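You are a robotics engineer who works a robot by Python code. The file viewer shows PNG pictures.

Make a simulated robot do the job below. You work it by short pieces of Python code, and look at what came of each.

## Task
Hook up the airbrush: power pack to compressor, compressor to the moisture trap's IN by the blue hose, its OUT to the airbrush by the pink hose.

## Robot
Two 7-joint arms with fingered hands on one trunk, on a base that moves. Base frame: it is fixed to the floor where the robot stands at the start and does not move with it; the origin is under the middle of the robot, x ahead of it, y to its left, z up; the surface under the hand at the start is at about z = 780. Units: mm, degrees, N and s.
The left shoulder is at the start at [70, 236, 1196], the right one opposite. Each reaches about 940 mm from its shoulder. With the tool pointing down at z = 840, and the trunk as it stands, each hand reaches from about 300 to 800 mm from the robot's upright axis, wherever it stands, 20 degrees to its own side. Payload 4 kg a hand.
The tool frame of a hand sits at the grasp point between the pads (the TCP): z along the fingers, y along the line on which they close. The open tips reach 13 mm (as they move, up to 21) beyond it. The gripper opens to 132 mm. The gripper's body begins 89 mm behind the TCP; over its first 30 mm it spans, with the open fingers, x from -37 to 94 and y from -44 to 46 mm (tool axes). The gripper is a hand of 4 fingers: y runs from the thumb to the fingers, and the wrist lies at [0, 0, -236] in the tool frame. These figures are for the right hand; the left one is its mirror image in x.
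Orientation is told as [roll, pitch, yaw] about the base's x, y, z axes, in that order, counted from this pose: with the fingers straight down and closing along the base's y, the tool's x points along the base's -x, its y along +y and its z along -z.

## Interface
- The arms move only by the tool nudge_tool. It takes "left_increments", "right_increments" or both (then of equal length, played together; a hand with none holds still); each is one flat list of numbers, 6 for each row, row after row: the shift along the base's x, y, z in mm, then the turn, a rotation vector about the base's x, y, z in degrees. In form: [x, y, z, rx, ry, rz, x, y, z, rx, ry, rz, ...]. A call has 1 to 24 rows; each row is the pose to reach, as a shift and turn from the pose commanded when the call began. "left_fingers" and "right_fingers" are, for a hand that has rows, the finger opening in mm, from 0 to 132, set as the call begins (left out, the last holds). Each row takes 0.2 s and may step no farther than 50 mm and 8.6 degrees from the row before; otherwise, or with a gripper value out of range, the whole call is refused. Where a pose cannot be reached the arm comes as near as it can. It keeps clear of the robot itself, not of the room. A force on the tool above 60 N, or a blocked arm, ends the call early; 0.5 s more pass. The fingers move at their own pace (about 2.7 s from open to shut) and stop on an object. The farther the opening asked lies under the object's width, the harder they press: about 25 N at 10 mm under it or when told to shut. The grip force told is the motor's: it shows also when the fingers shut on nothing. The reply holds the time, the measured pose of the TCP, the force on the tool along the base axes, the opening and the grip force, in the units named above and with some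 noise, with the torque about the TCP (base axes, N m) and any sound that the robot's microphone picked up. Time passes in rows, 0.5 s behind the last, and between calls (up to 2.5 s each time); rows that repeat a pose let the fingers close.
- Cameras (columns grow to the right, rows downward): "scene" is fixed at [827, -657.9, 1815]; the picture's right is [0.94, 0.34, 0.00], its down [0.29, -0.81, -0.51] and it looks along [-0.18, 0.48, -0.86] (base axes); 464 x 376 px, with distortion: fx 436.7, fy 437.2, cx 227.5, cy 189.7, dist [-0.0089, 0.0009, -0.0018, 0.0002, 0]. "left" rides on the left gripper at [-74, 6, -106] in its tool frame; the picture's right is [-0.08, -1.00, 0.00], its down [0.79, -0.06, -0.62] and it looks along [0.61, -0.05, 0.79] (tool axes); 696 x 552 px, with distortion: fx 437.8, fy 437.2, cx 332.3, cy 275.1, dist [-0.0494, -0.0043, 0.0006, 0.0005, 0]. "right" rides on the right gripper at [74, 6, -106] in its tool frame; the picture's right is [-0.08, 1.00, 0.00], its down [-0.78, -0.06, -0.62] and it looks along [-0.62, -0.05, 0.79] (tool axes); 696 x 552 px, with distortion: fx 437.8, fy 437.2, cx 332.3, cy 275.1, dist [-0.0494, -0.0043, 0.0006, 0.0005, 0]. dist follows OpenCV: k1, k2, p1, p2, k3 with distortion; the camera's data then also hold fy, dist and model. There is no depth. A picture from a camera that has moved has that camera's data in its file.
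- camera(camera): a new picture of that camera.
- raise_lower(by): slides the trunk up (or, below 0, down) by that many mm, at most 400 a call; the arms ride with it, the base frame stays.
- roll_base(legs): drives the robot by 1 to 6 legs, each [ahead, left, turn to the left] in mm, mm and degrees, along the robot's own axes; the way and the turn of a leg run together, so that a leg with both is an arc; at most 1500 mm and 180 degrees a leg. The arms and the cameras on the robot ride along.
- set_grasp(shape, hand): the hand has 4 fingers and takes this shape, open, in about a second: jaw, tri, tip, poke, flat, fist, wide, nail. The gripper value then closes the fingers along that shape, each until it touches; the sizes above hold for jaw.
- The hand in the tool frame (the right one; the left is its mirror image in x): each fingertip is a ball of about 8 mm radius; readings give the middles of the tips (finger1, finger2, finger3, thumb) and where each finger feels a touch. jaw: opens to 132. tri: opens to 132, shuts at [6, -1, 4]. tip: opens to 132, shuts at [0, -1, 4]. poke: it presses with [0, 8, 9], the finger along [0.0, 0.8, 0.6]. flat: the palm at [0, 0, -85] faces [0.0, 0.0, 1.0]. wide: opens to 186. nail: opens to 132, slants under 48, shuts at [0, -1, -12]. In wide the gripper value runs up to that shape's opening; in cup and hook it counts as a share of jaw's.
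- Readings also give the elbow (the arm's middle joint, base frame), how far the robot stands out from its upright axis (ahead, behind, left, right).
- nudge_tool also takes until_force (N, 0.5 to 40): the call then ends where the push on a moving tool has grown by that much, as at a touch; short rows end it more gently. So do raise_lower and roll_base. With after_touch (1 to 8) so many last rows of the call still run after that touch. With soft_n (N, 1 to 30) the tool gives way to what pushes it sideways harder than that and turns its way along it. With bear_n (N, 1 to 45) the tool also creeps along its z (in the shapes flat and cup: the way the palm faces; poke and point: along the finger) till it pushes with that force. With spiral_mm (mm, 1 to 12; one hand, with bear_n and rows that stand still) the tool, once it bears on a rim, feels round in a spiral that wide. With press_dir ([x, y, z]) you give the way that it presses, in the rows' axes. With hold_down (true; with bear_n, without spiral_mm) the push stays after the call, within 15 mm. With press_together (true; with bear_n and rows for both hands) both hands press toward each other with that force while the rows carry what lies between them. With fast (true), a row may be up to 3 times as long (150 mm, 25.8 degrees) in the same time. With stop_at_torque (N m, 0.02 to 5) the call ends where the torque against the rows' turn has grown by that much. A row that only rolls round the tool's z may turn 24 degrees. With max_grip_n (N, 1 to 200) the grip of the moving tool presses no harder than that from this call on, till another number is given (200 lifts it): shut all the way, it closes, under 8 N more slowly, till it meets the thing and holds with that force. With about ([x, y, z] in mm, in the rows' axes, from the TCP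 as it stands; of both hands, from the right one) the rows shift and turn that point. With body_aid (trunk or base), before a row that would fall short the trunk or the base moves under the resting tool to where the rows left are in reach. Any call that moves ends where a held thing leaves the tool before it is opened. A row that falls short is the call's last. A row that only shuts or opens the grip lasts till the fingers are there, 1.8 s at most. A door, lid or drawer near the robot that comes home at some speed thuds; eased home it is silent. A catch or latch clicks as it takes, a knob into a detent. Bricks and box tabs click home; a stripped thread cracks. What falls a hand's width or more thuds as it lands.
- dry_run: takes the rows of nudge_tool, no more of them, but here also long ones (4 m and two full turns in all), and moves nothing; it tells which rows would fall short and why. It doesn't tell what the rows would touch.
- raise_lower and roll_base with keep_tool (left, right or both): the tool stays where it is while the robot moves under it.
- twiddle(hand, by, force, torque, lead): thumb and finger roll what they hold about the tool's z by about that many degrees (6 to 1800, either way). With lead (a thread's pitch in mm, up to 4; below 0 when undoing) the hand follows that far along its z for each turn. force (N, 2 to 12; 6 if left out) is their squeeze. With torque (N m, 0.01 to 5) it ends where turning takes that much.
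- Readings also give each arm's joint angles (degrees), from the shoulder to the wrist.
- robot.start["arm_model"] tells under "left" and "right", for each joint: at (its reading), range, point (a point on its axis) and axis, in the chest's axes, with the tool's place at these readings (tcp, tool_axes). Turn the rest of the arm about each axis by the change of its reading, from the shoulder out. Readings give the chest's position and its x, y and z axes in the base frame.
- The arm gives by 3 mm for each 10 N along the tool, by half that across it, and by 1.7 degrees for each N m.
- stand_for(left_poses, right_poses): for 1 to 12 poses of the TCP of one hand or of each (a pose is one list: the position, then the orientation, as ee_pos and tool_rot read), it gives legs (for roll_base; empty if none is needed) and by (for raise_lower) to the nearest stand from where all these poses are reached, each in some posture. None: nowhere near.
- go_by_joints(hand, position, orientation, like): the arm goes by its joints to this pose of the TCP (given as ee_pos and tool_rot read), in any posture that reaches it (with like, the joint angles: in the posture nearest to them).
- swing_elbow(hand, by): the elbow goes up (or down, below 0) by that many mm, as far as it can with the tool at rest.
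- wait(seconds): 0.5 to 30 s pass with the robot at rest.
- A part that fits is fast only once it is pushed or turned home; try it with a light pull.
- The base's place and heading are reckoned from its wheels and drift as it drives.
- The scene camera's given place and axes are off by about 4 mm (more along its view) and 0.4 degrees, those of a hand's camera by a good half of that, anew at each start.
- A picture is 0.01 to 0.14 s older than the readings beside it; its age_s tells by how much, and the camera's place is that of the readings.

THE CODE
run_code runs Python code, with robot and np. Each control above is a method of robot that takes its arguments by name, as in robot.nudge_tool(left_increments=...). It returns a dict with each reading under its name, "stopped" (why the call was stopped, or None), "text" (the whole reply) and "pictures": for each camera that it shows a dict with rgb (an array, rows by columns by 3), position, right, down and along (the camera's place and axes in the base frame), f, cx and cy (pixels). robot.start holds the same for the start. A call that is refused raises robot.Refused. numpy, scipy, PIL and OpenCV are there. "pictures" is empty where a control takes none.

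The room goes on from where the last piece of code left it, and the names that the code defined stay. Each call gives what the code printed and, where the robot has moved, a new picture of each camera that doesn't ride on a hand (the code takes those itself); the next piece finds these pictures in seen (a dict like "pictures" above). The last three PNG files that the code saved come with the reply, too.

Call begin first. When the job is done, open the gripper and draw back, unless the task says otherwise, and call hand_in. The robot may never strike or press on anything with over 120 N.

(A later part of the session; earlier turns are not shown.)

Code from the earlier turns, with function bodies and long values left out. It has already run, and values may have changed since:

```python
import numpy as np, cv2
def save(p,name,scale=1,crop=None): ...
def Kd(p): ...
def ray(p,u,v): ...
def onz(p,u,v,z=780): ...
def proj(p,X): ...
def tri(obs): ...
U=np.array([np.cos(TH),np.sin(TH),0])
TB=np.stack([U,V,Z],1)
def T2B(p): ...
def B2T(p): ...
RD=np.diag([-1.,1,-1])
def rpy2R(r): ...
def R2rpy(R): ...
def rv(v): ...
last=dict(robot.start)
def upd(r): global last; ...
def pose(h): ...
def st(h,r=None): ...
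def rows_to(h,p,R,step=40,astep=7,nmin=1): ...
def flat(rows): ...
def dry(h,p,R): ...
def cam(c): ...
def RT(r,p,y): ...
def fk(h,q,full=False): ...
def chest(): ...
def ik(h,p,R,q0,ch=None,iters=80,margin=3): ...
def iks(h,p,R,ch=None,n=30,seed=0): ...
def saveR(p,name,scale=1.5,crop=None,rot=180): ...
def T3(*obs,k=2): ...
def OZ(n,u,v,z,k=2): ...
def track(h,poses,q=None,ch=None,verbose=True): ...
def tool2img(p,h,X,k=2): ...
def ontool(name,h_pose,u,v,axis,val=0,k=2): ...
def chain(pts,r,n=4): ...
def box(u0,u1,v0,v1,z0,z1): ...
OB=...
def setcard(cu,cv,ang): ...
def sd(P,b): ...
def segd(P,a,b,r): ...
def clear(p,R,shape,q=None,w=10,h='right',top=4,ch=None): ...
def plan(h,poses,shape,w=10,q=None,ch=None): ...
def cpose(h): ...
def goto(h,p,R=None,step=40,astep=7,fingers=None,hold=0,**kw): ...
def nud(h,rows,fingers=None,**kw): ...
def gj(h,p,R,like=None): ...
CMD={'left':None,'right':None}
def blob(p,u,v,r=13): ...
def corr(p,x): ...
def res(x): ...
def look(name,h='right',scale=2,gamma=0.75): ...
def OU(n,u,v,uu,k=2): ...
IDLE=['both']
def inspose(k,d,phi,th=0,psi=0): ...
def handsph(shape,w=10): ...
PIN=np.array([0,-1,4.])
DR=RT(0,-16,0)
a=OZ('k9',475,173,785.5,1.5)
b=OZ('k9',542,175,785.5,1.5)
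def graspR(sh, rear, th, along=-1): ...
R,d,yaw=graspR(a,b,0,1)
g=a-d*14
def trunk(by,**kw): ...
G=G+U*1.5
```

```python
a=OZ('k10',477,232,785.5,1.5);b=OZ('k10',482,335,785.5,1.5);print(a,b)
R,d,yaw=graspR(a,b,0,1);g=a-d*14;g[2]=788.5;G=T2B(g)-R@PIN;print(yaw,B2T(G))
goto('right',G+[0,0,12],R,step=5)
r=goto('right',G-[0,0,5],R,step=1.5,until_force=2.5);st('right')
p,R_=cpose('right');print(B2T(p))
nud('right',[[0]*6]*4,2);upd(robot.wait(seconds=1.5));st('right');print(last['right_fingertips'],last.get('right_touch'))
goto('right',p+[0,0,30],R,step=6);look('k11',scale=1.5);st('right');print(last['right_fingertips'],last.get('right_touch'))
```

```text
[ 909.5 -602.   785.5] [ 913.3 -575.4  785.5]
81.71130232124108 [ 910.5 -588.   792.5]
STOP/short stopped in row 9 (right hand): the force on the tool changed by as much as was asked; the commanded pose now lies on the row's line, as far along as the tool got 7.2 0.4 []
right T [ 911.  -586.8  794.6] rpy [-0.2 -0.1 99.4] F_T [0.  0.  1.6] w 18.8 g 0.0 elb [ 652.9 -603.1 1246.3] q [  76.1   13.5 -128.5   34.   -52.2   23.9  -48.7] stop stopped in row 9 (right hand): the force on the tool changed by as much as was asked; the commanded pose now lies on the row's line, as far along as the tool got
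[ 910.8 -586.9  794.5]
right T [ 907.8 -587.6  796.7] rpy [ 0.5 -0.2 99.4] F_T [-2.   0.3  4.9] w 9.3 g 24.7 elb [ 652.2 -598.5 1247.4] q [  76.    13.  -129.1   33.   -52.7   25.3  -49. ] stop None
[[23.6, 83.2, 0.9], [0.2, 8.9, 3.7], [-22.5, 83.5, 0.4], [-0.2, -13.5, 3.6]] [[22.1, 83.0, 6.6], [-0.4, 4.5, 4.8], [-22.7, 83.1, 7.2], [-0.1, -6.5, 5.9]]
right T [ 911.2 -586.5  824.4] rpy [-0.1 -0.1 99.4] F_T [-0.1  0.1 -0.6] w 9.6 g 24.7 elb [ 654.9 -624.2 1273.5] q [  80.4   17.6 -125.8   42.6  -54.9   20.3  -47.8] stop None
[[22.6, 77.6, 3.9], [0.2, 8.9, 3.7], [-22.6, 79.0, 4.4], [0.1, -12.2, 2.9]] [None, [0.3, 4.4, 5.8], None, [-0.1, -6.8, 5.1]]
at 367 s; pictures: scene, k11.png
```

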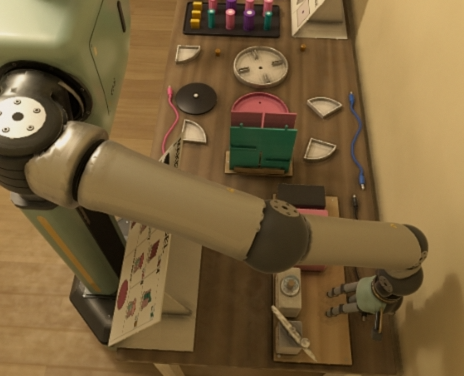

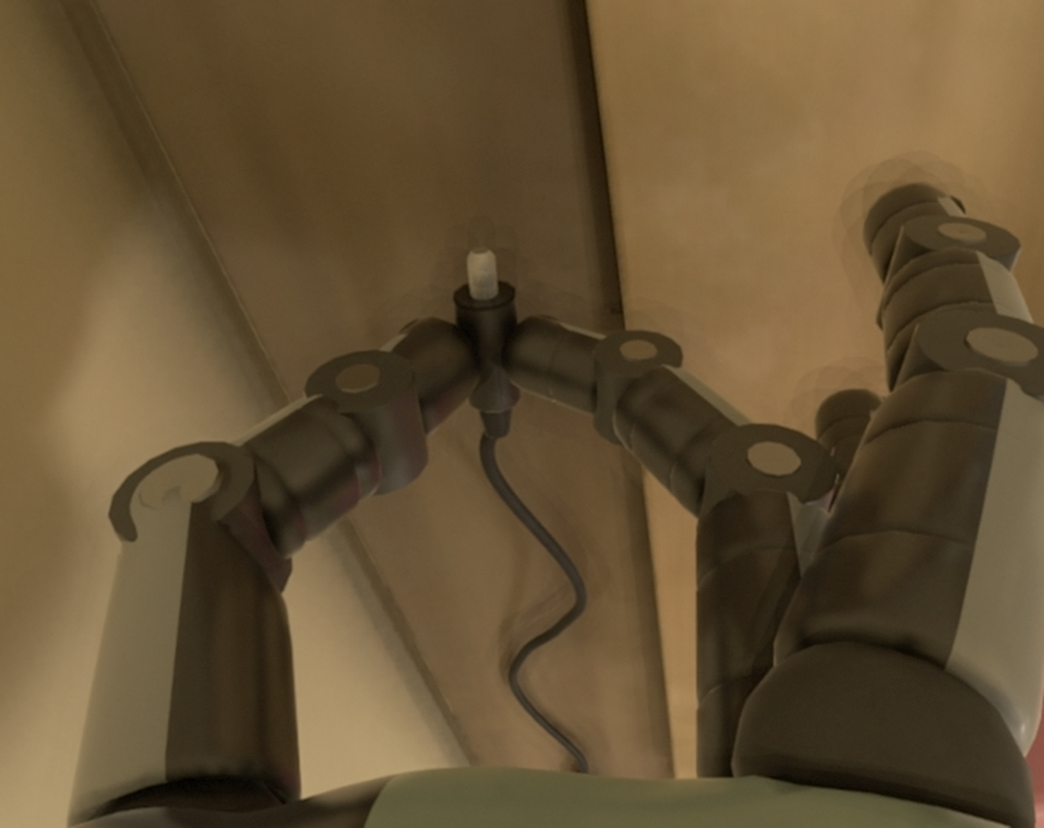

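```python
R90=RT(0,0,90)
plan('right',[(T2B([905,-550,950]),R90),(T2B([890,-480,1080]),R90),(T2B([880,-450,1200]),R90),(T2B([750,-450,1200]),R90),(T2B([600,-450,1200]),R90),(T2B([590,-600,850]),R90)],'tip')
goto('right',T2B([905,-550,950]),R90,step=20);goto('right',T2B([890,-480,1060]),R90,step=20);st('right')
look('k12',scale=1.2)
```

```text
[ 905. -550.  950.] e0 [  95.   22. -122.   61.  -65.   19.  -49.] [(26, 'th', 'wall'), (38, 'body', 'wall'), (41, 'fore', 'wall'), (71, 'cam', 'wall')]
[ 890. -480. 1080.] e0 [ 107.   19. -116.   69.  -77.   22.  -42.] [(41, 'th', 'wall'), (53, 'body', 'wall'), (56, 'fore', 'wall'), (86, 'cam', 'wall')]
[ 880. -450. 1200.] e0 [ 121.   13. -121.   67.  -81.   37.  -41.] [(51, 'th', 'wall'), (63, 'body', 'wall'), (66, 'fore', 'wall'), (96, 'cam', 'wall')]
[ 750. -450. 1200.] e0 [ 126.   30. -110.  105.  -81.   30.  -18.] [(181, 'th', 'wall'), (193, 'body', 'wall'), (196, 'fore', 'wall'), (226, 'cam', 'wall')]
[ 600. -450. 1200.] e0 [130.  39. -98. 137. -79.  34.   9.] [(150, 'f-23', 'card'), (150, 'f23', 'card'), (178, 'f0', 'card'), (197, 'th', 'card')]
[ 590. -600.  850.] e0 [  84.   60. -124.  123.  -57.  -23.  -33.] [(27, 'f-23', 'rib0'), (32, 'f23', 'rib0'), (42, 'th', 'brush'), (66, 'th', 'trap')]
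right T [ 891.5 -479.4 1059.3] rpy [  0.1   0.  107.6] F_T [ 0.  -0.6 -0.9] w 9.6 g 25.4 elb [ 651.3 -633.4 1434.2] q [ 107.2   19.1 -119.5   71.4  -72.4   22.9  -38.7] stop None
at 372 s; pictures: scene, k12.png
```

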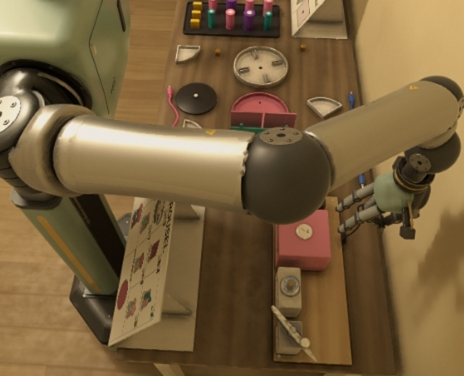

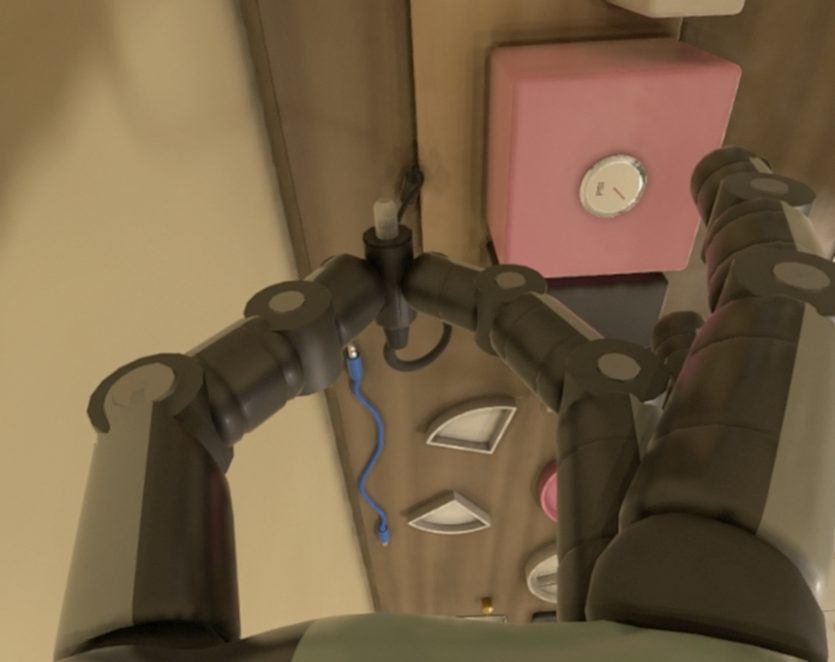

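```python
goto('right',T2B([880,-470,1150]),R90,step=15);trunk(70)
goto('right',T2B([760,-460,1220]),R90,step=12);st('right')
goto('right',T2B([610,-440,1220]),R90,step=12);st('right');upd(robot.wait(seconds=1.5))
look('k13',scale=1.2)
```

```text
STOP/short stopped in row 1 (right hand): the held thing left the tool; the commanded pose is now the measured one 91.6 0.2 []
None [ 257.6 -304.8 1418.2]
right T [ 759.7 -457.1 1223.5] rpy [  0.   -0.1 107.6] F_T [-0.5  0.6 -0.8] w 0.0 g 25.0 elb [ 586.5 -689.3 1593.2] q [ 126.2   29.1 -118.9  107.5  -71.    26.7  -15.4] stop None
right T [ 609.9 -440.1 1220.7] rpy [  0.    0.  107.6] F_T [-1.   0.9  0.6] w 0.0 g 24.9 elb [ 559.6 -717.7 1604.9] q [ 130.1   35.1 -109.2  138.2  -68.8   25.1   11.9] stop None
at 385 s; pictures: scene, k13.png
```

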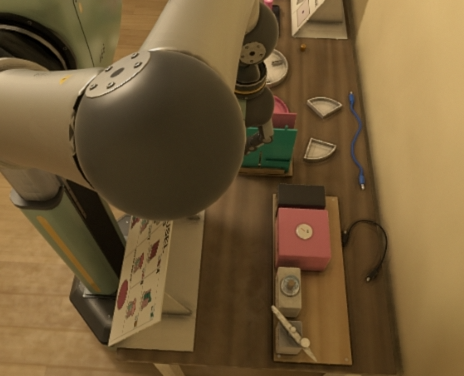

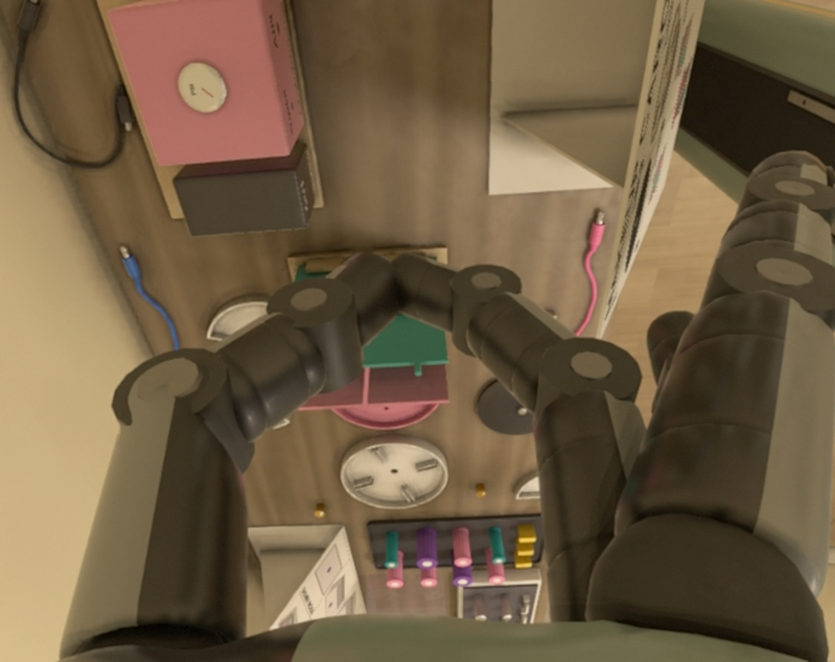

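```python
upd(robot.set_grasp(shape='nail',hand='right'));nud('right',[[0]*6]*4,40)
goto('right',T2B([760,-460,1150]),RT(0,0,40));trunk(-70)
goto('right',T2B([880,-440,1000]),RT(0,10,0),step=25);st('right');look('k14')
```

```text
None [ 256.5 -305.3 1350.6]
right T [ 880.9 -439.3 1001.2] rpy [-0.1  9.6 17.1] F_T [-0.6 -0.9 -0.1] w 40.2 g 0.1 elb [ 669.9 -555.3 1386. ] q [  98.7    5.9 -124.7   52.2  -74.8   34.1   45.2] stop None
at 396 s; pictures: scene, k14.png
```

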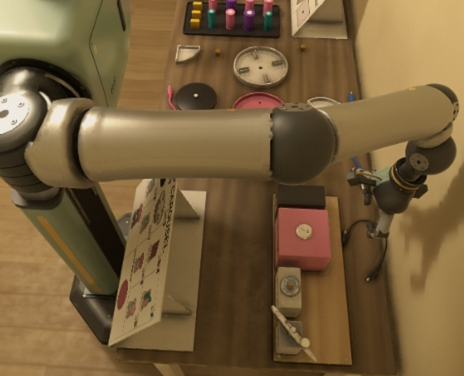

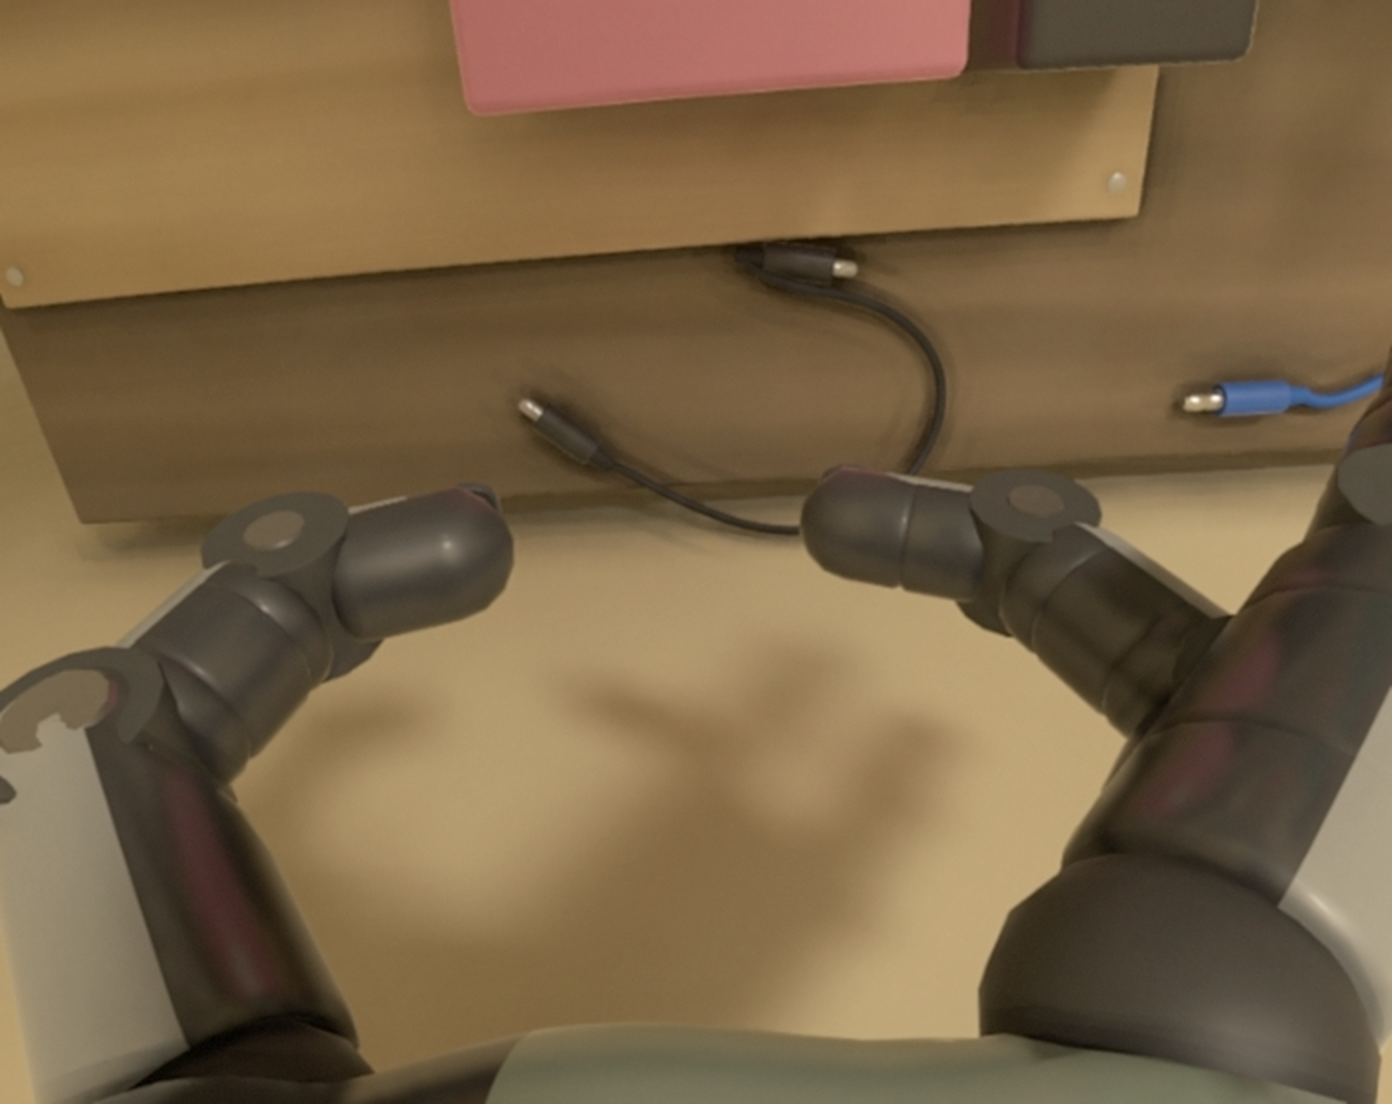

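```python
goto('right',T2B([880,-520,930]),RT(0,0,0),step=25);st('right');look('k15')
a=OZ('k14',540,418,785.5);b=OZ('k14',591,453,785.5);print(a,b)
PIN=np.array([0,-1.5,-11.]);IDLE[0]='open'
R,d,yaw=graspR(a,b,0,1);g=a-d*14;g[2]=789;print(yaw,g)
for y in range(-10,70,10):
    R=RT(0,0,y);print(y,clear(T2B(g)-R@PIN,R,'nail',w=26))
```

```text
right T [ 880.7 -520.2  926.7] rpy [ 0.  -0.4 17.3] F_T [-0.4  0.   0.4] w 40.1 g 0.1 elb [ 654.5 -652.6 1365.5] q [  96.2   22.6 -124.5   71.   -60.7   15.    50.7] stop None
[ 938.6 -496.2  785.5] [ 955.2 -477.4  785.5]
48.68725923410821 [ 947.8 -485.7  789. ]
-10 [(-21, 'blk', 'wall'), (-10, 'f-23', 'wall'), (0, 'body', 'wall'), (20, 'f0', 'wall')]
0 [(-22, 'blk', 'wall'), (0, 'body', 'wall'), (7, 'f-23', 'wall'), (25, 'cam', 'comp')]
10 [(-21, 'blk', 'wall'), (0, 'body', 'wall'), (13, 'f-23', 'wall'), (20, 'th', 'wall')]
20 [(-18, 'blk', 'wall'), (0, 'body', 'wall'), (6, 'f23', 'board'), (10, 'th', 'wall')]
30 [(-14, 'blk', 'wall'), (-9, 'f23', 'board'), (-1, 'body', 'wall'), (1, 'th', 'wall')]
40 [(-10, 'f23', 'board'), (-9, 'blk', 'wall'), (-8, 'th', 'wall'), (-2, 'body', 'wall')]
50 [(-15, 'th', 'wall'), (-10, 'f23', 'board'), (-3, 'body', 'wall'), (-2, 'blk', 'wall')]
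60 [(-21, 'th', 'wall'), (-10, 'f-23', 'board'), (-10, 'f23', 'board'), (-4, 'body', 'wall')]
at 397 s; pictures: scene, k15.png
```

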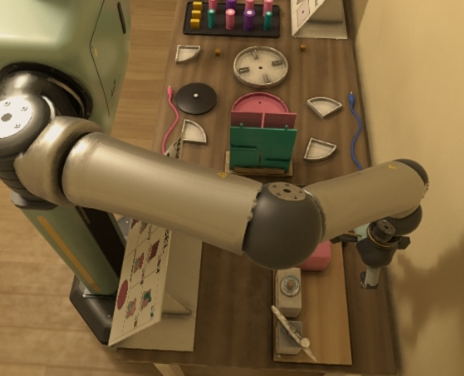

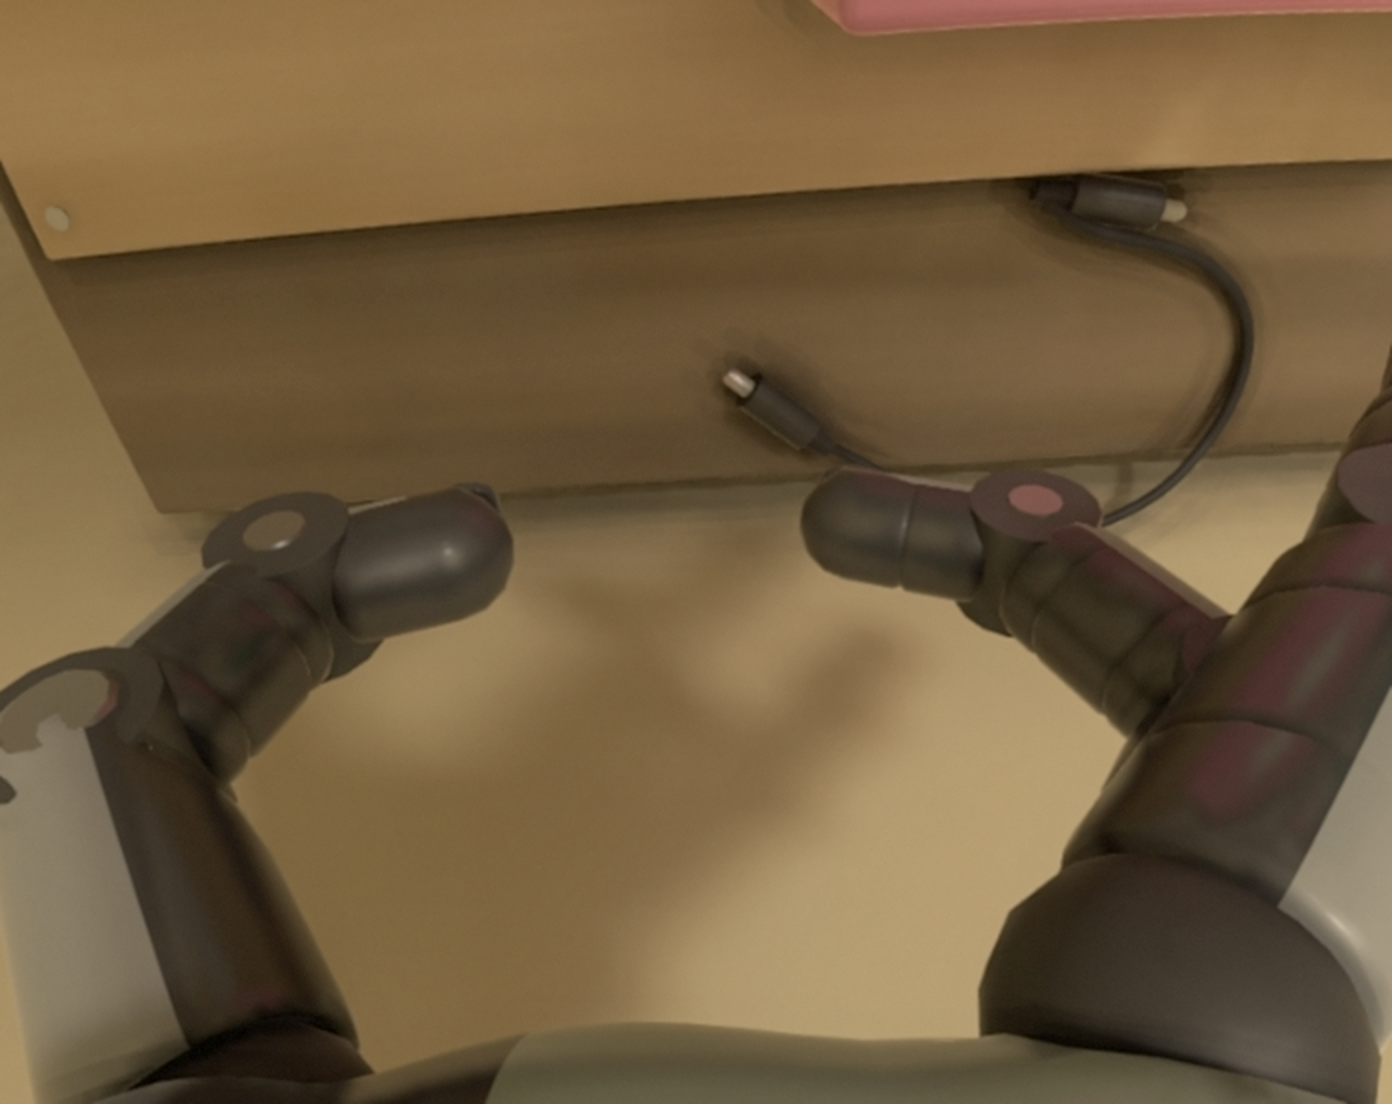

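```python
from scipy.interpolate import splprep,splev
def curve3(n1,c1,n2,c2,k=2):
    t,_=splprep(np.array(c2,float).T,s=0,k=2);C2=np.array(splev(np.linspace(0,1,300),t)).T
    out=[]
    for u,v in c1:
        best=[]
        for j,(a,b) in enumerate(C2):
            X,e=T3((n1,u,v),(n2,a,b),k=k);best.append((sum(e),j,X))
        best.sort(key=lambda x:x[0]);print((u,v),best[0])
curve3('k14',[(830,292),(880,307),(918,335),(940,375),(940,415),(925,455)],'k15',[(1060,215),(1130,238),(1190,255),(1230,290),(1247,335),(1238,390),(1205,450),(1160,497),(1105,520)])
print(OZ('k15',1120,202,785.5),T3(('k14',800,264),('k15',1120,202)),T3(('k14',566,436),('k15',783,415)))
```

```text
(830, 292) (0.0, 60, array([ 894.7, -381.8,  795.6]))
(880, 307) (0.0, 77, array([ 907.9, -357.6,  767.8]))
(918, 335) (0.2, 116, array([ 917.3, -344.6,  778.5]))
(940, 375) (0.0, 149, array([ 932.9, -336. ,  782.4]))
(940, 415) (0.0, 179, array([ 948.3, -336. ,  786. ]))
(925, 455) (0.2, 212, array([ 962.8, -342.4,  791.7]))
[ 885.9 -389.   785.5] (array([ 884.4, -391.9,  791.2]), [0.4, 0.4]) (array([ 944.1, -485.4,  793.1]), [0.2, 0.2])
at 397 s; pictures: none, as the robot has not moved
```

```python
print(T3(('k14',540,418),('k15',750,392)),T3(('k14',591,453),('k15',815,438)),T3(('k14',523,405),('k15',729,376)))
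OB['table']=box(346,975,-715,900,740,780)
g=np.array([942,-488,790.]);out=[]
for y in range(10,60,5):
  for pt in (0,-5,-10,-15,-20):
    for ro in (0,2,4,6):
        R=RT(ro,pt,y);c=[x for x in clear(T2B(g)-R@PIN,R,'nail',w=22,top=8) if not(x[2]=='table' and x[1] in('th','f0'))]
        out.append((c[0][0],y,pt,ro,c[:3]))
out.sort(key=lambda x:-x[0])
for o in out[:12]:print(o)
```

```text
(array([ 937.2, -495.4,  789.4]), [0.1, 0.1]) (array([ 950.3, -475.7,  798. ]), [0.0, 0.0]) (array([ 931.8, -501.7,  787.8]), [0.1, 0.1])
(6, 10, -15, 6, [(6, 'f23', 'table'), (10, 'blk', 'wall'), (10, 'cam', 'comp')])
(6, 15, -15, 6, [(6, 'f23', 'table'), (7, 'f23', 'board'), (9, 'blk', 'wall')])
(4, 10, -20, 6, [(4, 'f23', 'table'), (9, 'cam', 'comp'), (14, 'f23', 'board')])
(4, 15, -20, 6, [(4, 'f23', 'table'), (6, 'f23', 'board'), (18, 'blk', 'wall')])
(3, 10, -15, 4, [(3, 'f23', 'table'), (6, 'cam', 'comp'), (10, 'blk', 'wall')])
(3, 15, -15, 4, [(3, 'f23', 'table'), (7, 'f23', 'board'), (10, 'blk', 'wall')])
(2, 10, -10, 2, [(2, 'blk', 'wall'), (2, 'f23', 'table'), (6, 'cam', 'comp')])
(2, 15, -10, 2, [(2, 'blk', 'wall'), (2, 'f23', 'table'), (8, 'f23', 'board')])
(1, 10, -10, 4, [(1, 'blk', 'wall'), (5, 'f23', 'table'), (9, 'cam', 'comp')])
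(1, 10, -10, 6, [(1, 'blk', 'wall'), (9, 'f23', 'table'), (13, 'cam', 'comp')])
(1, 10, -20, 4, [(1, 'f23', 'table'), (6, 'cam', 'comp'), (15, 'f23', 'board')])
(1, 15, -10, 4, [(1, 'blk', 'wall'), (5, 'f23', 'table'), (7, 'f23', 'board')])
at 397 s; pictures: none, as the robot has not moved
```

```python
goto('right',T2B([870,-520,960]),RT(0,0,0))
upd(robot.set_grasp(shape='jaw',hand='right'));nud('right',[[0]*6]*4,24);upd(robot.wait(seconds=1))
PJ=np.array([0,-1,4.]);g=np.array([943,-486.5,793.5]);R=RT(-3,-12,42);G=T2B(g)-R@PJ
plan('right',[(G+[-20,0,100],R),(G+[0,0,30],R),(G,R),(G+T2B([-20,-40,20]),RT(0,-5,55)),(T2B([880,-580,820]),RT(0,0,80)),(T2B([838,-620,805]),RT(0,0,90))],'jaw',24)
goto('right',G+T2B([-15,0,100]),R,step=15)
goto('right',G+[0,0,28],R,step=8,until_force=3);st('right');look('k16',scale=1.5)
```

```text
[ 922.5 -480.2  897.4] e0 [  94.   20. -131.   70.  -42.   11.   15.] [(30, 'th', 'wall'), (38, 'blk', 'wall'), (43, 'body', 'wall'), (47, 'f23', 'comp')]
[ 941.6 -486.2  827.4] e0 [  84.   14. -133.   54.  -37.   15.   11.] [(10, 'th', 'wall'), (19, 'blk', 'wall'), (24, 'body', 'wall'), (28, 'f23', 'table')]
[ 941.6 -486.2  797.4] e0 [  80.   12. -134.   48.  -35.   16.   10.] [(-2, 'f23', 'table'), (2, 'f0', 'table'), (6, 'th', 'table'), (7, 'f-23', 'table')]
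[ 921.6 -526.2  817.4] e0 [  84.   12. -141.   48.  -38.   28.   -3.] [(16, 'f23', 'board'), (17, 'th', 'wall'), (21, 'f23', 'table'), (23, 'f0', 'table')]
[ 880. -580.  820.] e0 [  89.   18. -144.   59.  -39.   23.  -27.] [(15, 'f-23', 'board'), (15, 'f0', 'board'), (15, 'f23', 'board'), (26, 'f-23', 'table')]
[ 838. -620.  805.] e0 [  90.   26. -144.   69.  -38.   17.  -39.] [(0, 'f-23', 'board'), (0, 'f0', 'board'), (0, 'f23', 'board'), (2, 'th', 'board')]
right T [ 942.9 -488.2  823.3] rpy [ -2.8 -12.6  59. ] F_T [-0.2 -0.8  0.5] w 24.3 g 0.1 elb [ 654.8 -619.8 1284.2] q [  82.2   16.6 -126.1   54.3  -40.8   10.8    6.2] stop None
at 409 s; pictures: scene, k16.png
```

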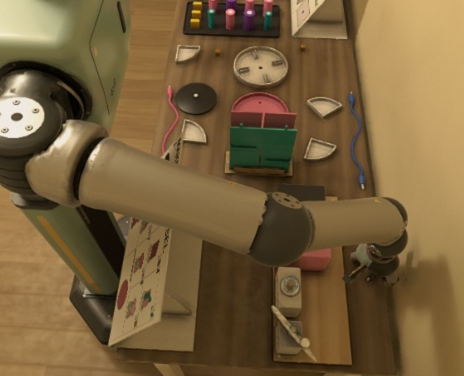

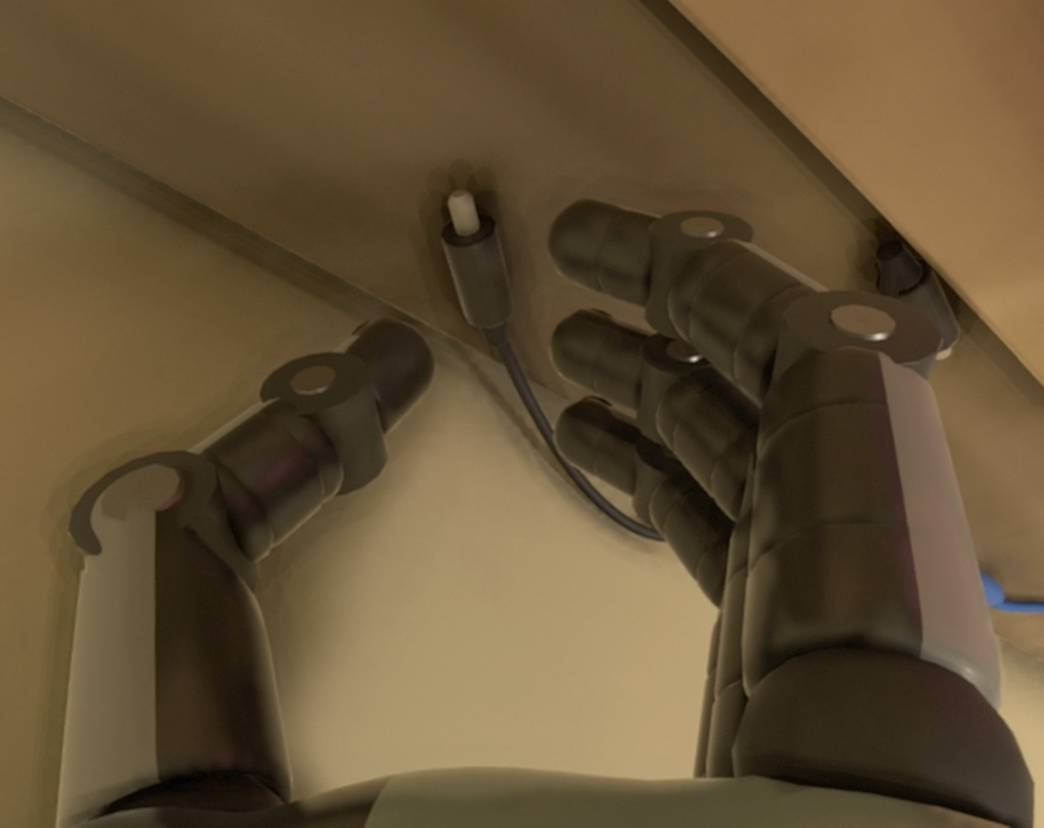

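```python
print(T3(('k15',750,392),('k16',468*4/3,232*4/3)),T3(('k15',815,438),('k16',487*4/3,310*4/3)))
r=goto('right',G+T2B([0,0,-3]),R,step=2,until_force=2.5);st('right')
nud('right',[[0]*6]*5,0,max_grip_n=7);st('right');print(last['right_fingertips'],last.get('right_touch'))
look('k17',scale=1.5);st('right');print(last['right_fingertips'],last.get('right_touch'))
```

```text
(array([ 945.3, -494.5,  775.5]), [0.7, 0.7]) (array([ 970.4, -471. ,  766.1]), [0.5, 0.5])
STOP/short stopped in row 15 (right hand): the force on the tool changed by as much as was asked; the commanded pose now lies on the row's line, as far along as the tool got 5.8 0.5 []
right T [ 943.2 -486.2  799.9] rpy [ -2.7 -12.4  59.1] F_T [0.2 0.9 0.3] w 24.4 g 0.0 elb [ 656.3 -609.  1264.2] q [  79.    14.6 -126.5   49.4  -39.4   11.8    5. ] stop stopped in row 15 (right hand): the force on the tool changed by as much as was asked; the commanded pose now lies on the row's line, as far along as the tool got
right T [ 942.2 -486.4  801.2] rpy [ -2.9 -12.5  59.2] F_T [0.4 0.1 1. ] w 2.7 g 4.9 elb [ 656.3 -609.  1264.2] q [  79.1   14.6 -126.4   49.5  -39.3   11.7    5.1] stop None
[[23.4, 5.9, 4.0], [0.1, 5.2, 6.3], [-22.8, 5.0, 4.6], [0.1, -12.4, 3.1]] [None, [-0.1, 0.2, 8.7], None, [1.7, -6.9, 8.5]]
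right T [ 942.2 -486.4  801.1] rpy [ -2.9 -12.5  59.2] F_T [ 0.4 -0.3  1.7] w 1.9 g 4.7 elb [ 656.3 -609.  1264.2] q [  79.1   14.6 -126.4   49.5  -39.3   11.7    5.1] stop None
[[23.7, 4.9, 4.0], [0.1, 5.2, 6.3], [-22.8, 5.0, 4.6], [0.1, -12.4, 3.1]] [None, [0.3, 0.8, 8.8], None, [1.8, -8.0, 8.9]]
at 415 s; pictures: scene, k17.png
```

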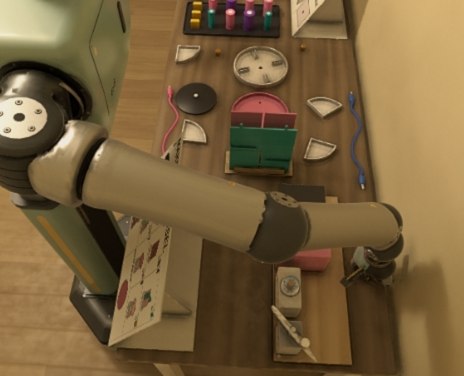

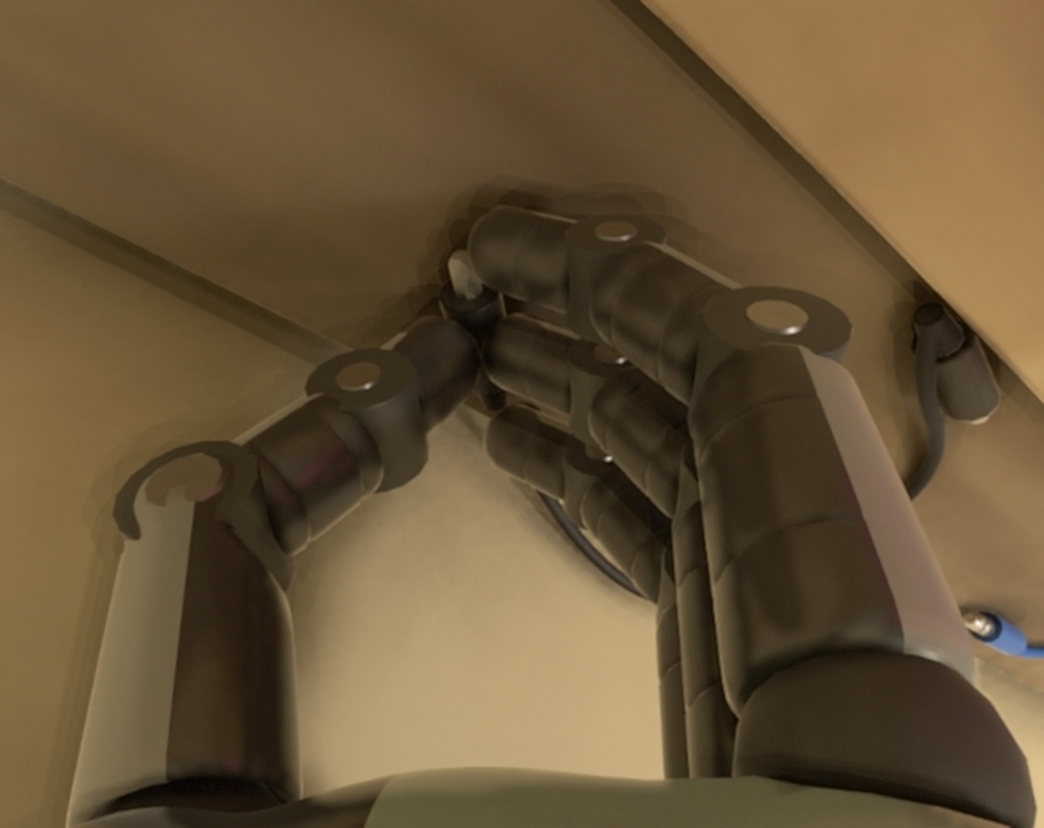

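```python
p,R=cpose('right');z=p[2]-0.8
goto('right',T2B([928,-505,z]),RT(-3,-12,30),step=4,astep=3,until_force=10);st('right')
goto('right',T2B([916,-525,z]),RT(-3,-12,8),step=4,astep=4,until_force=10);st('right');look('k18',scale=1.2)
nud('right',[[0,0,1,0,0,0]]*3,26)
goto('right',T2B([905,-530,900]),RT(0,0,5),step=15);look('k19',scale=1.5)
```

```text
right T [ 927.1 -503.5  801.8] rpy [ -3.1 -12.   47.4] F_T [0.4 0.8 4.8] w 1.4 g 5.1 elb [ 649.1 -631.6 1267.4] q [  78.9   18.5 -122.7   55.4  -42.6    4.5   14.8] stop None
right T [ 914.4 -524.7  801.3] rpy [ -3.  -11.9  25.5] F_T [0.6 1.3 3.4] w 1.2 g 5.2 elb [ 643.1 -647.3 1260.8] q [  77.    21.6 -116.2   58.8  -48.8   -4.3   33.4] stop None
at 424 s; pictures: scene, k18.png, k19.png
```

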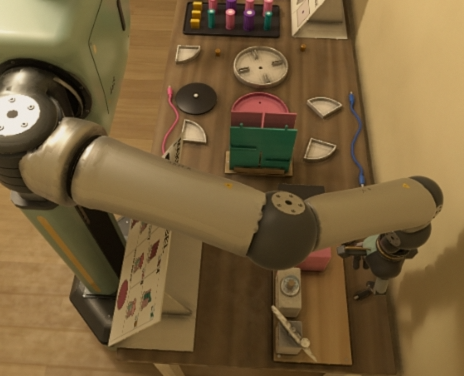

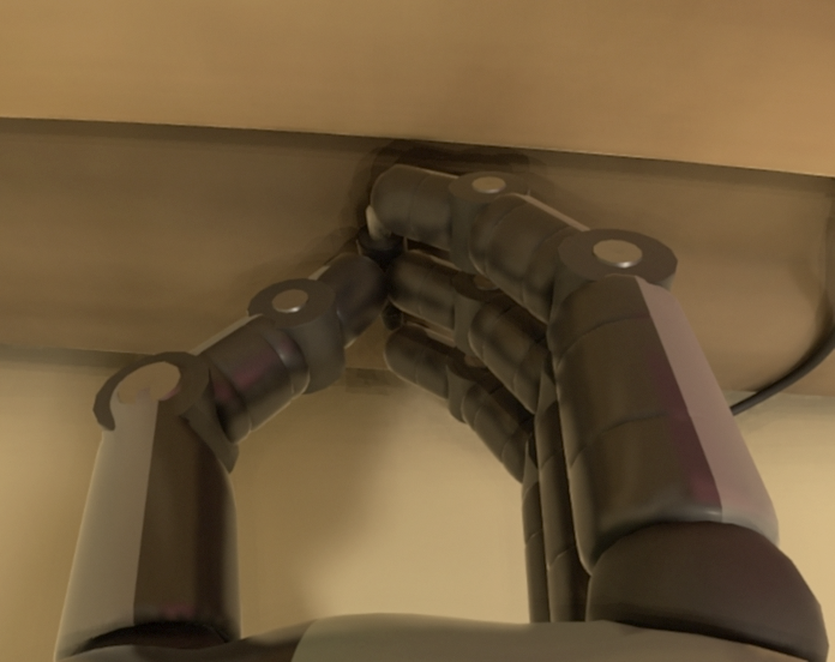

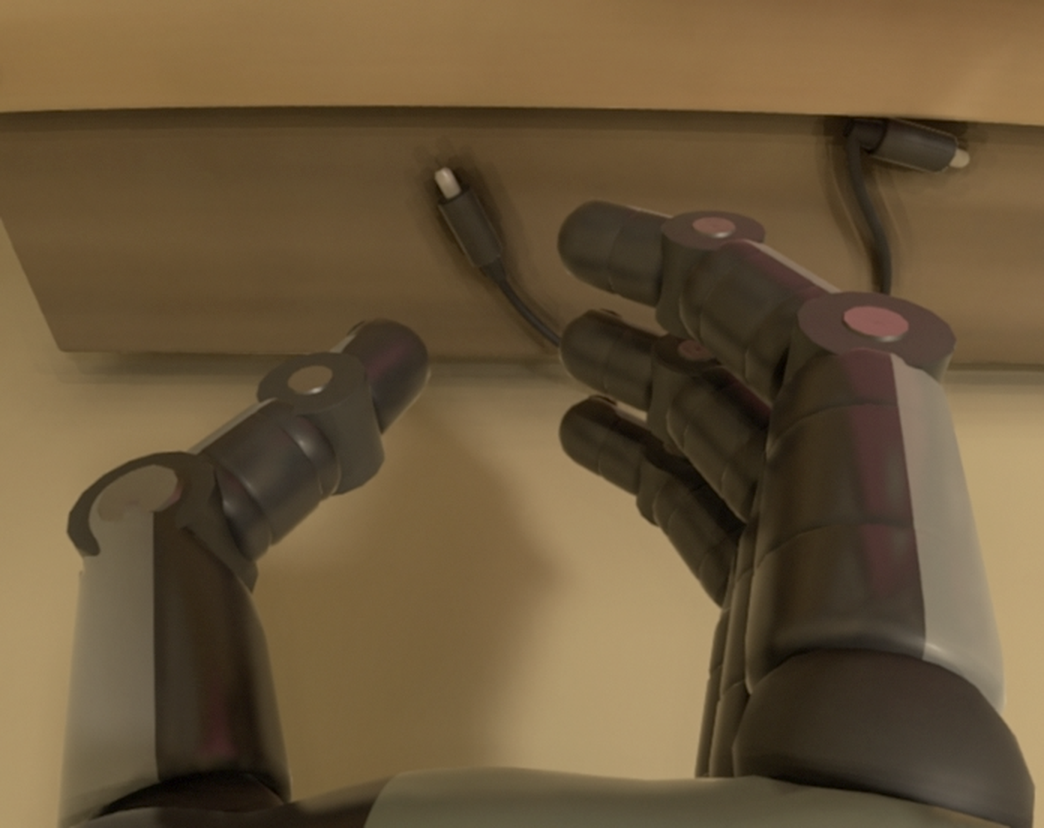

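```python
a=OZ('k19',454,198,785.5,1.5);b=OZ('k19',486,257,785.5,1.5);print(a,b)
R,d,yaw=graspR(a,b,0,1);g=a-d*14;g[2]=789;print(yaw,g)
for y in (0,5,10,15,20):
    R=RT(0,0,y);print(y,[x for x in clear(T2B(g)-R@PIN,R,'nail',w=26,top=9) if x[2]!='table'][:3])
upd(robot.set_grasp(shape='nail',hand='right'));nud('right',[[0]*6]*4,28);upd(robot.wait(seconds=1))
R=RT(1,0,6);G=T2B(g)-R@PIN
goto('right',G+[0,0,30],R,step=10,until_force=3);st('right');look('k20',scale=1.5)
```

```text
[ 905.6 -544.9  785.5] [ 927.3 -534.   785.5]
26.881725268049735 [ 918.1 -538.6  789. ]
0 [(8, 'blk', 'wall'), (10, 'f23', 'board'), (30, 'body', 'wall')]
5 [(1, 'f23', 'board'), (8, 'blk', 'wall'), (29, 'f0', 'board')]
10 [(-7, 'f23', 'board'), (9, 'blk', 'wall'), (25, 'f0', 'board')]
15 [(-10, 'f23', 'board'), (10, 'blk', 'wall'), (21, 'f0', 'board')]
20 [(-10, 'f23', 'board'), (11, 'blk', 'wall'), (17, 'f0', 'board')]
right T [ 918.4 -535.5  809.2] rpy [ 0.9  0.2 23.3] F_T [ 0.4 -0.2 -0.2] w 29.6 g 0.1 elb [ 653.7 -561.7 1241.1] q [  74.2    7.3 -122.3   26.2  -58.5   22.5   23.5] stop None
at 433 s; pictures: scene, k20.png
```

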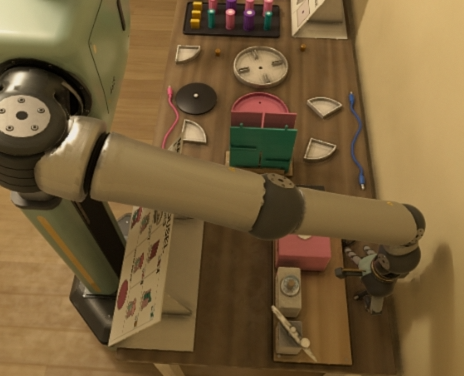

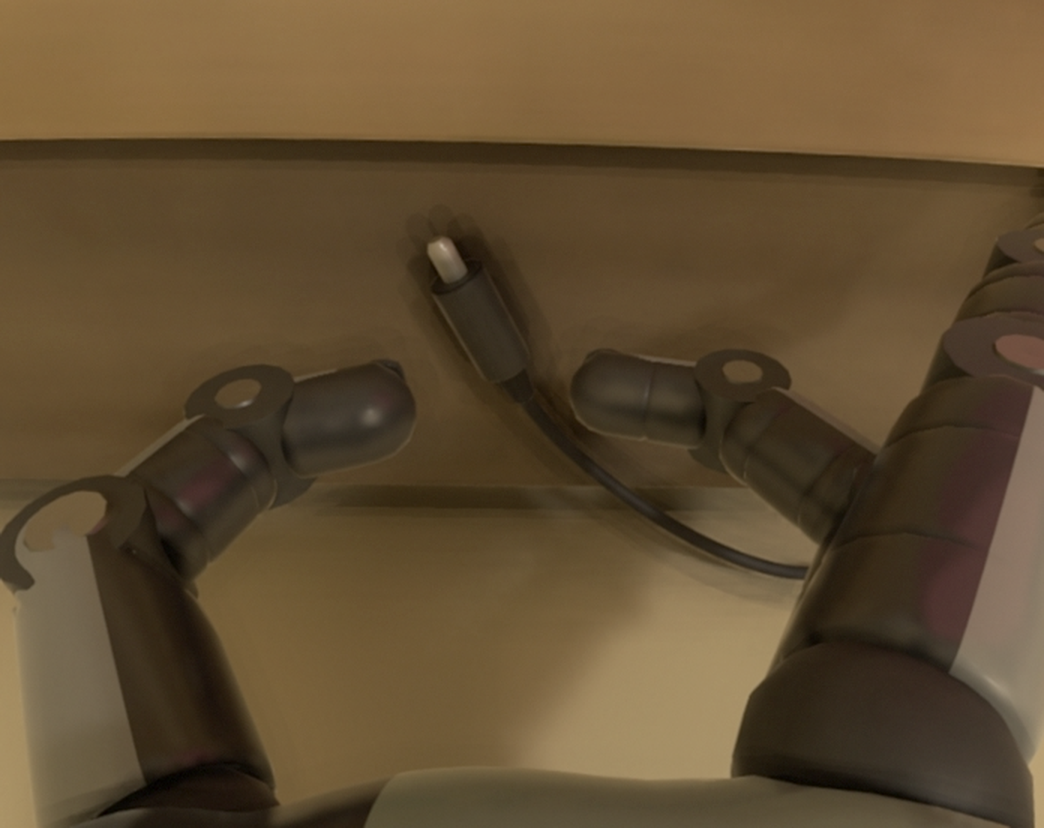

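```python
trunk(-40,keep_tool='right');st('right')
a=OZ('k20',457,277,785.5,1.5);b=OZ('k20',508,369,785.5,1.5);print(a,b)
g=(a+b)/2;g[2]=789;G=T2B(g)-R@PIN
goto('right',G+[0,0,14],R,step=5,until_force=3)
r=goto('right',G-[0,0,6],R,step=1.5,until_force=2.5);st('right')
def pinchlift(force=15,up=30):
    cpose('right')
    r=nud('right',[[0,0,-0.5,0,0,0]]*5+[[0,0,up*i/5,0,0,0] for i in range(1,6)],0,max_grip_n=force)
    upd(robot.wait(seconds=1));st('right');print(last['right_fingertips'],last.get('right_touch'));return r
pinchlift();look('k21',scale=1.5)
```

```text
None [ 256.5 -306.4 1313.9]
right T [ 918.5 -535.9  809.5] rpy [ 0.8  0.2 23.3] F_T [-0.2 -0.6  0.3] w 29.6 g 0.1 elb [ 662.2 -595.7 1237.9] q [  79.7   13.2 -118.    38.5  -61.9   17.1   25.9] stop None
[ 905.6 -544.9  785.5] [ 929.6 -532.9  785.5]
STOP/short stopped in row 12 (right hand): the force on the tool changed by as much as was asked; the commanded pose now lies on the row's line, as far along as the tool got 7.3 0.7 []
right T [ 918.6 -539.1  779. ] rpy [ 1.2  0.5 23. ] F_T [1.6 0.2 0.7] w 28.3 g 0.0 elb [ 656.8 -575.4 1212.3] q [  75.6    9.3 -120.7   29.8  -59.3   20.9   24.1] stop stopped in row 12 (right hand): the force on the tool changed by as much as was asked; the commanded pose now lies on the row's line, as far along as the tool got
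right T [ 916.6 -539.   806.5] rpy [ 1.1 -0.1 23.5] F_T [ 0.4 -0.2  0.3] w 5.6 g 6.5 elb [ 657.2 -602.9 1236.4] q [  79.5   14.3 -116.7   39.9  -61.9   15.8   25.4] stop None
[[22.4, 83.8, 2.0], [-0.8, 9.2, -9.9], [-22.4, 85.2, 1.1], [0.2, -16.0, -13.4]] [None, [-0.8, 4.2, -8.5], None, [1.7, -7.9, -9.0]]
at 446 s; pictures: scene, k21.png
```

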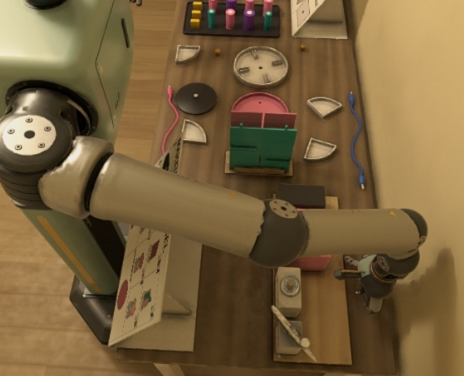

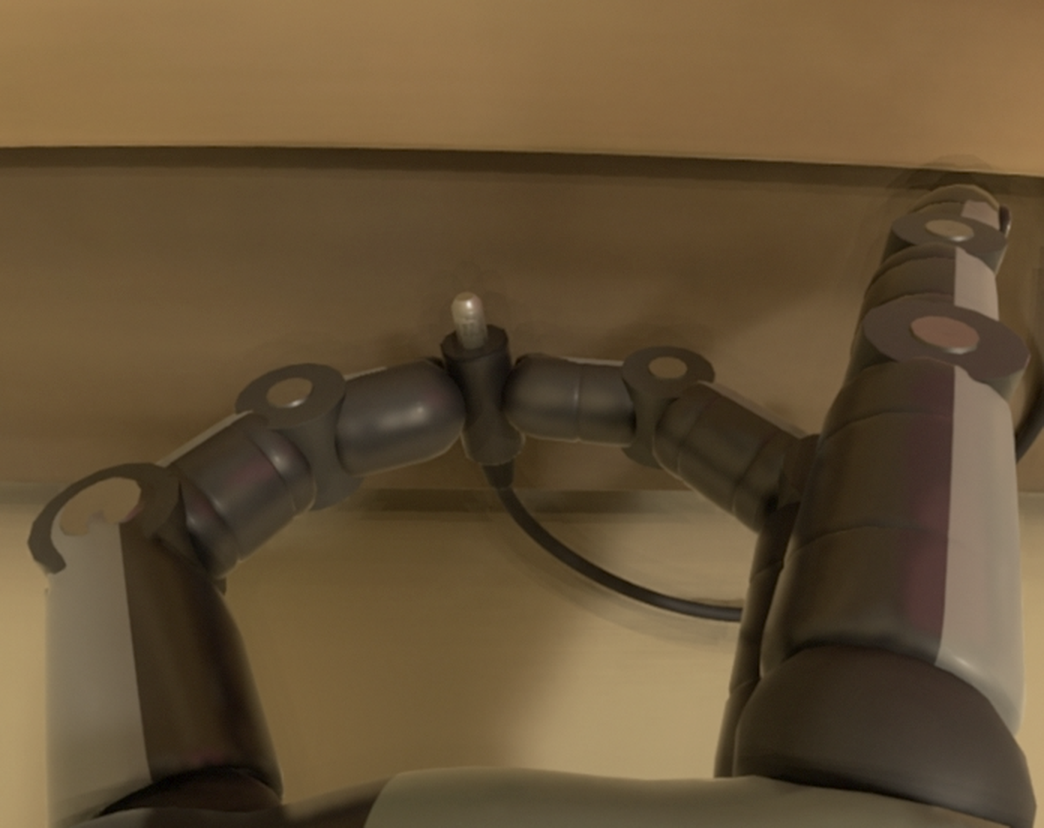

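```python
IDLE[0]='both'
ps=[(T2B([900,-570,835]),RT(0,0,30)),(T2B([870,-610,835]),RT(0,0,60)),(T2B([850,-630,830]),RT(0,0,85)),(T2B([850,-630,800]),RT(0,0,85))]
plan('right',ps,'nail',10)
```

```text
[ 900. -570.  835.] e0 [  85.   21. -121.   53.  -60.   16.    7.] [(-1, 'f23', 'comp'), (32, 'f-23', 'board'), (32, 'f-23', 'comp'), (32, 'f23', 'board')]
[ 870. -610.  835.] e0 [  90.   29. -129.   65.  -54.   15.  -19.] [(7, 'f23', 'trap'), (21, 'f23', 'brush'), (30, 'f-23', 'trap'), (32, 'f-23', 'board')]
[ 850. -630.  830.] e0 [  93.   31. -135.   71.  -49.   16.  -41.] [(-19, 'f23', 'abase'), (-13, 'f-23', 'trap'), (17, 'f23', 'brush'), (22, 'f-23', 'abase')]
[ 850. -630.  800.] e0 [  89.   30. -136.   68.  -46.   16.  -41.] [(-19, 'f23', 'abase'), (-13, 'f-23', 'trap'), (-3, 'f-23', 'board'), (-3, 'f23', 'board')]
at 446 s; pictures: none, as the robot has not moved
```

```python
goto('right',T2B([912,-520,900]),RT(0,0,5),step=15)
for i in range(4):
    upd(robot.wait(seconds=3));print(last['right_fingertips'],last['right_gripper_width'],last['right_grip_force'],last.get('right_touch'))
look('k22',scale=1.5)
```

```text
[[22.4, 83.8, 2.0], [-0.1, 8.9, -10.9], [-22.4, 85.2, 1.1], [0.2, -16.0, -13.4]] 6.1 7.0 [None, [-2.3, 4.7, -6.9], None, [1.2, -8.0, -9.7]]
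[[22.4, 83.8, 2.0], [-0.1, 8.9, -10.9], [-22.4, 85.2, 1.1], [0.2, -16.0, -13.4]] 6.1 7.3 [None, [-2.6, 4.6, -7.0], None, [1.2, -8.2, -9.2]]
[[22.4, 83.8, 2.0], [-0.1, 8.9, -10.9], [-22.4, 85.2, 1.1], [0.2, -16.0, -13.4]] 6.1 5.9 [None, [-2.2, 3.5, -7.2], None, [0.7, -8.1, -8.5]]
[[22.4, 83.8, 2.0], [-0.1, 8.9, -10.9], [-22.4, 85.2, 1.1], [0.2, -16.0, -13.4]] 6.1 6.8 [None, [-1.7, 3.9, -6.7], None, [0.7, -7.5, -9.2]]
at 460 s; pictures: scene, k22.png
```

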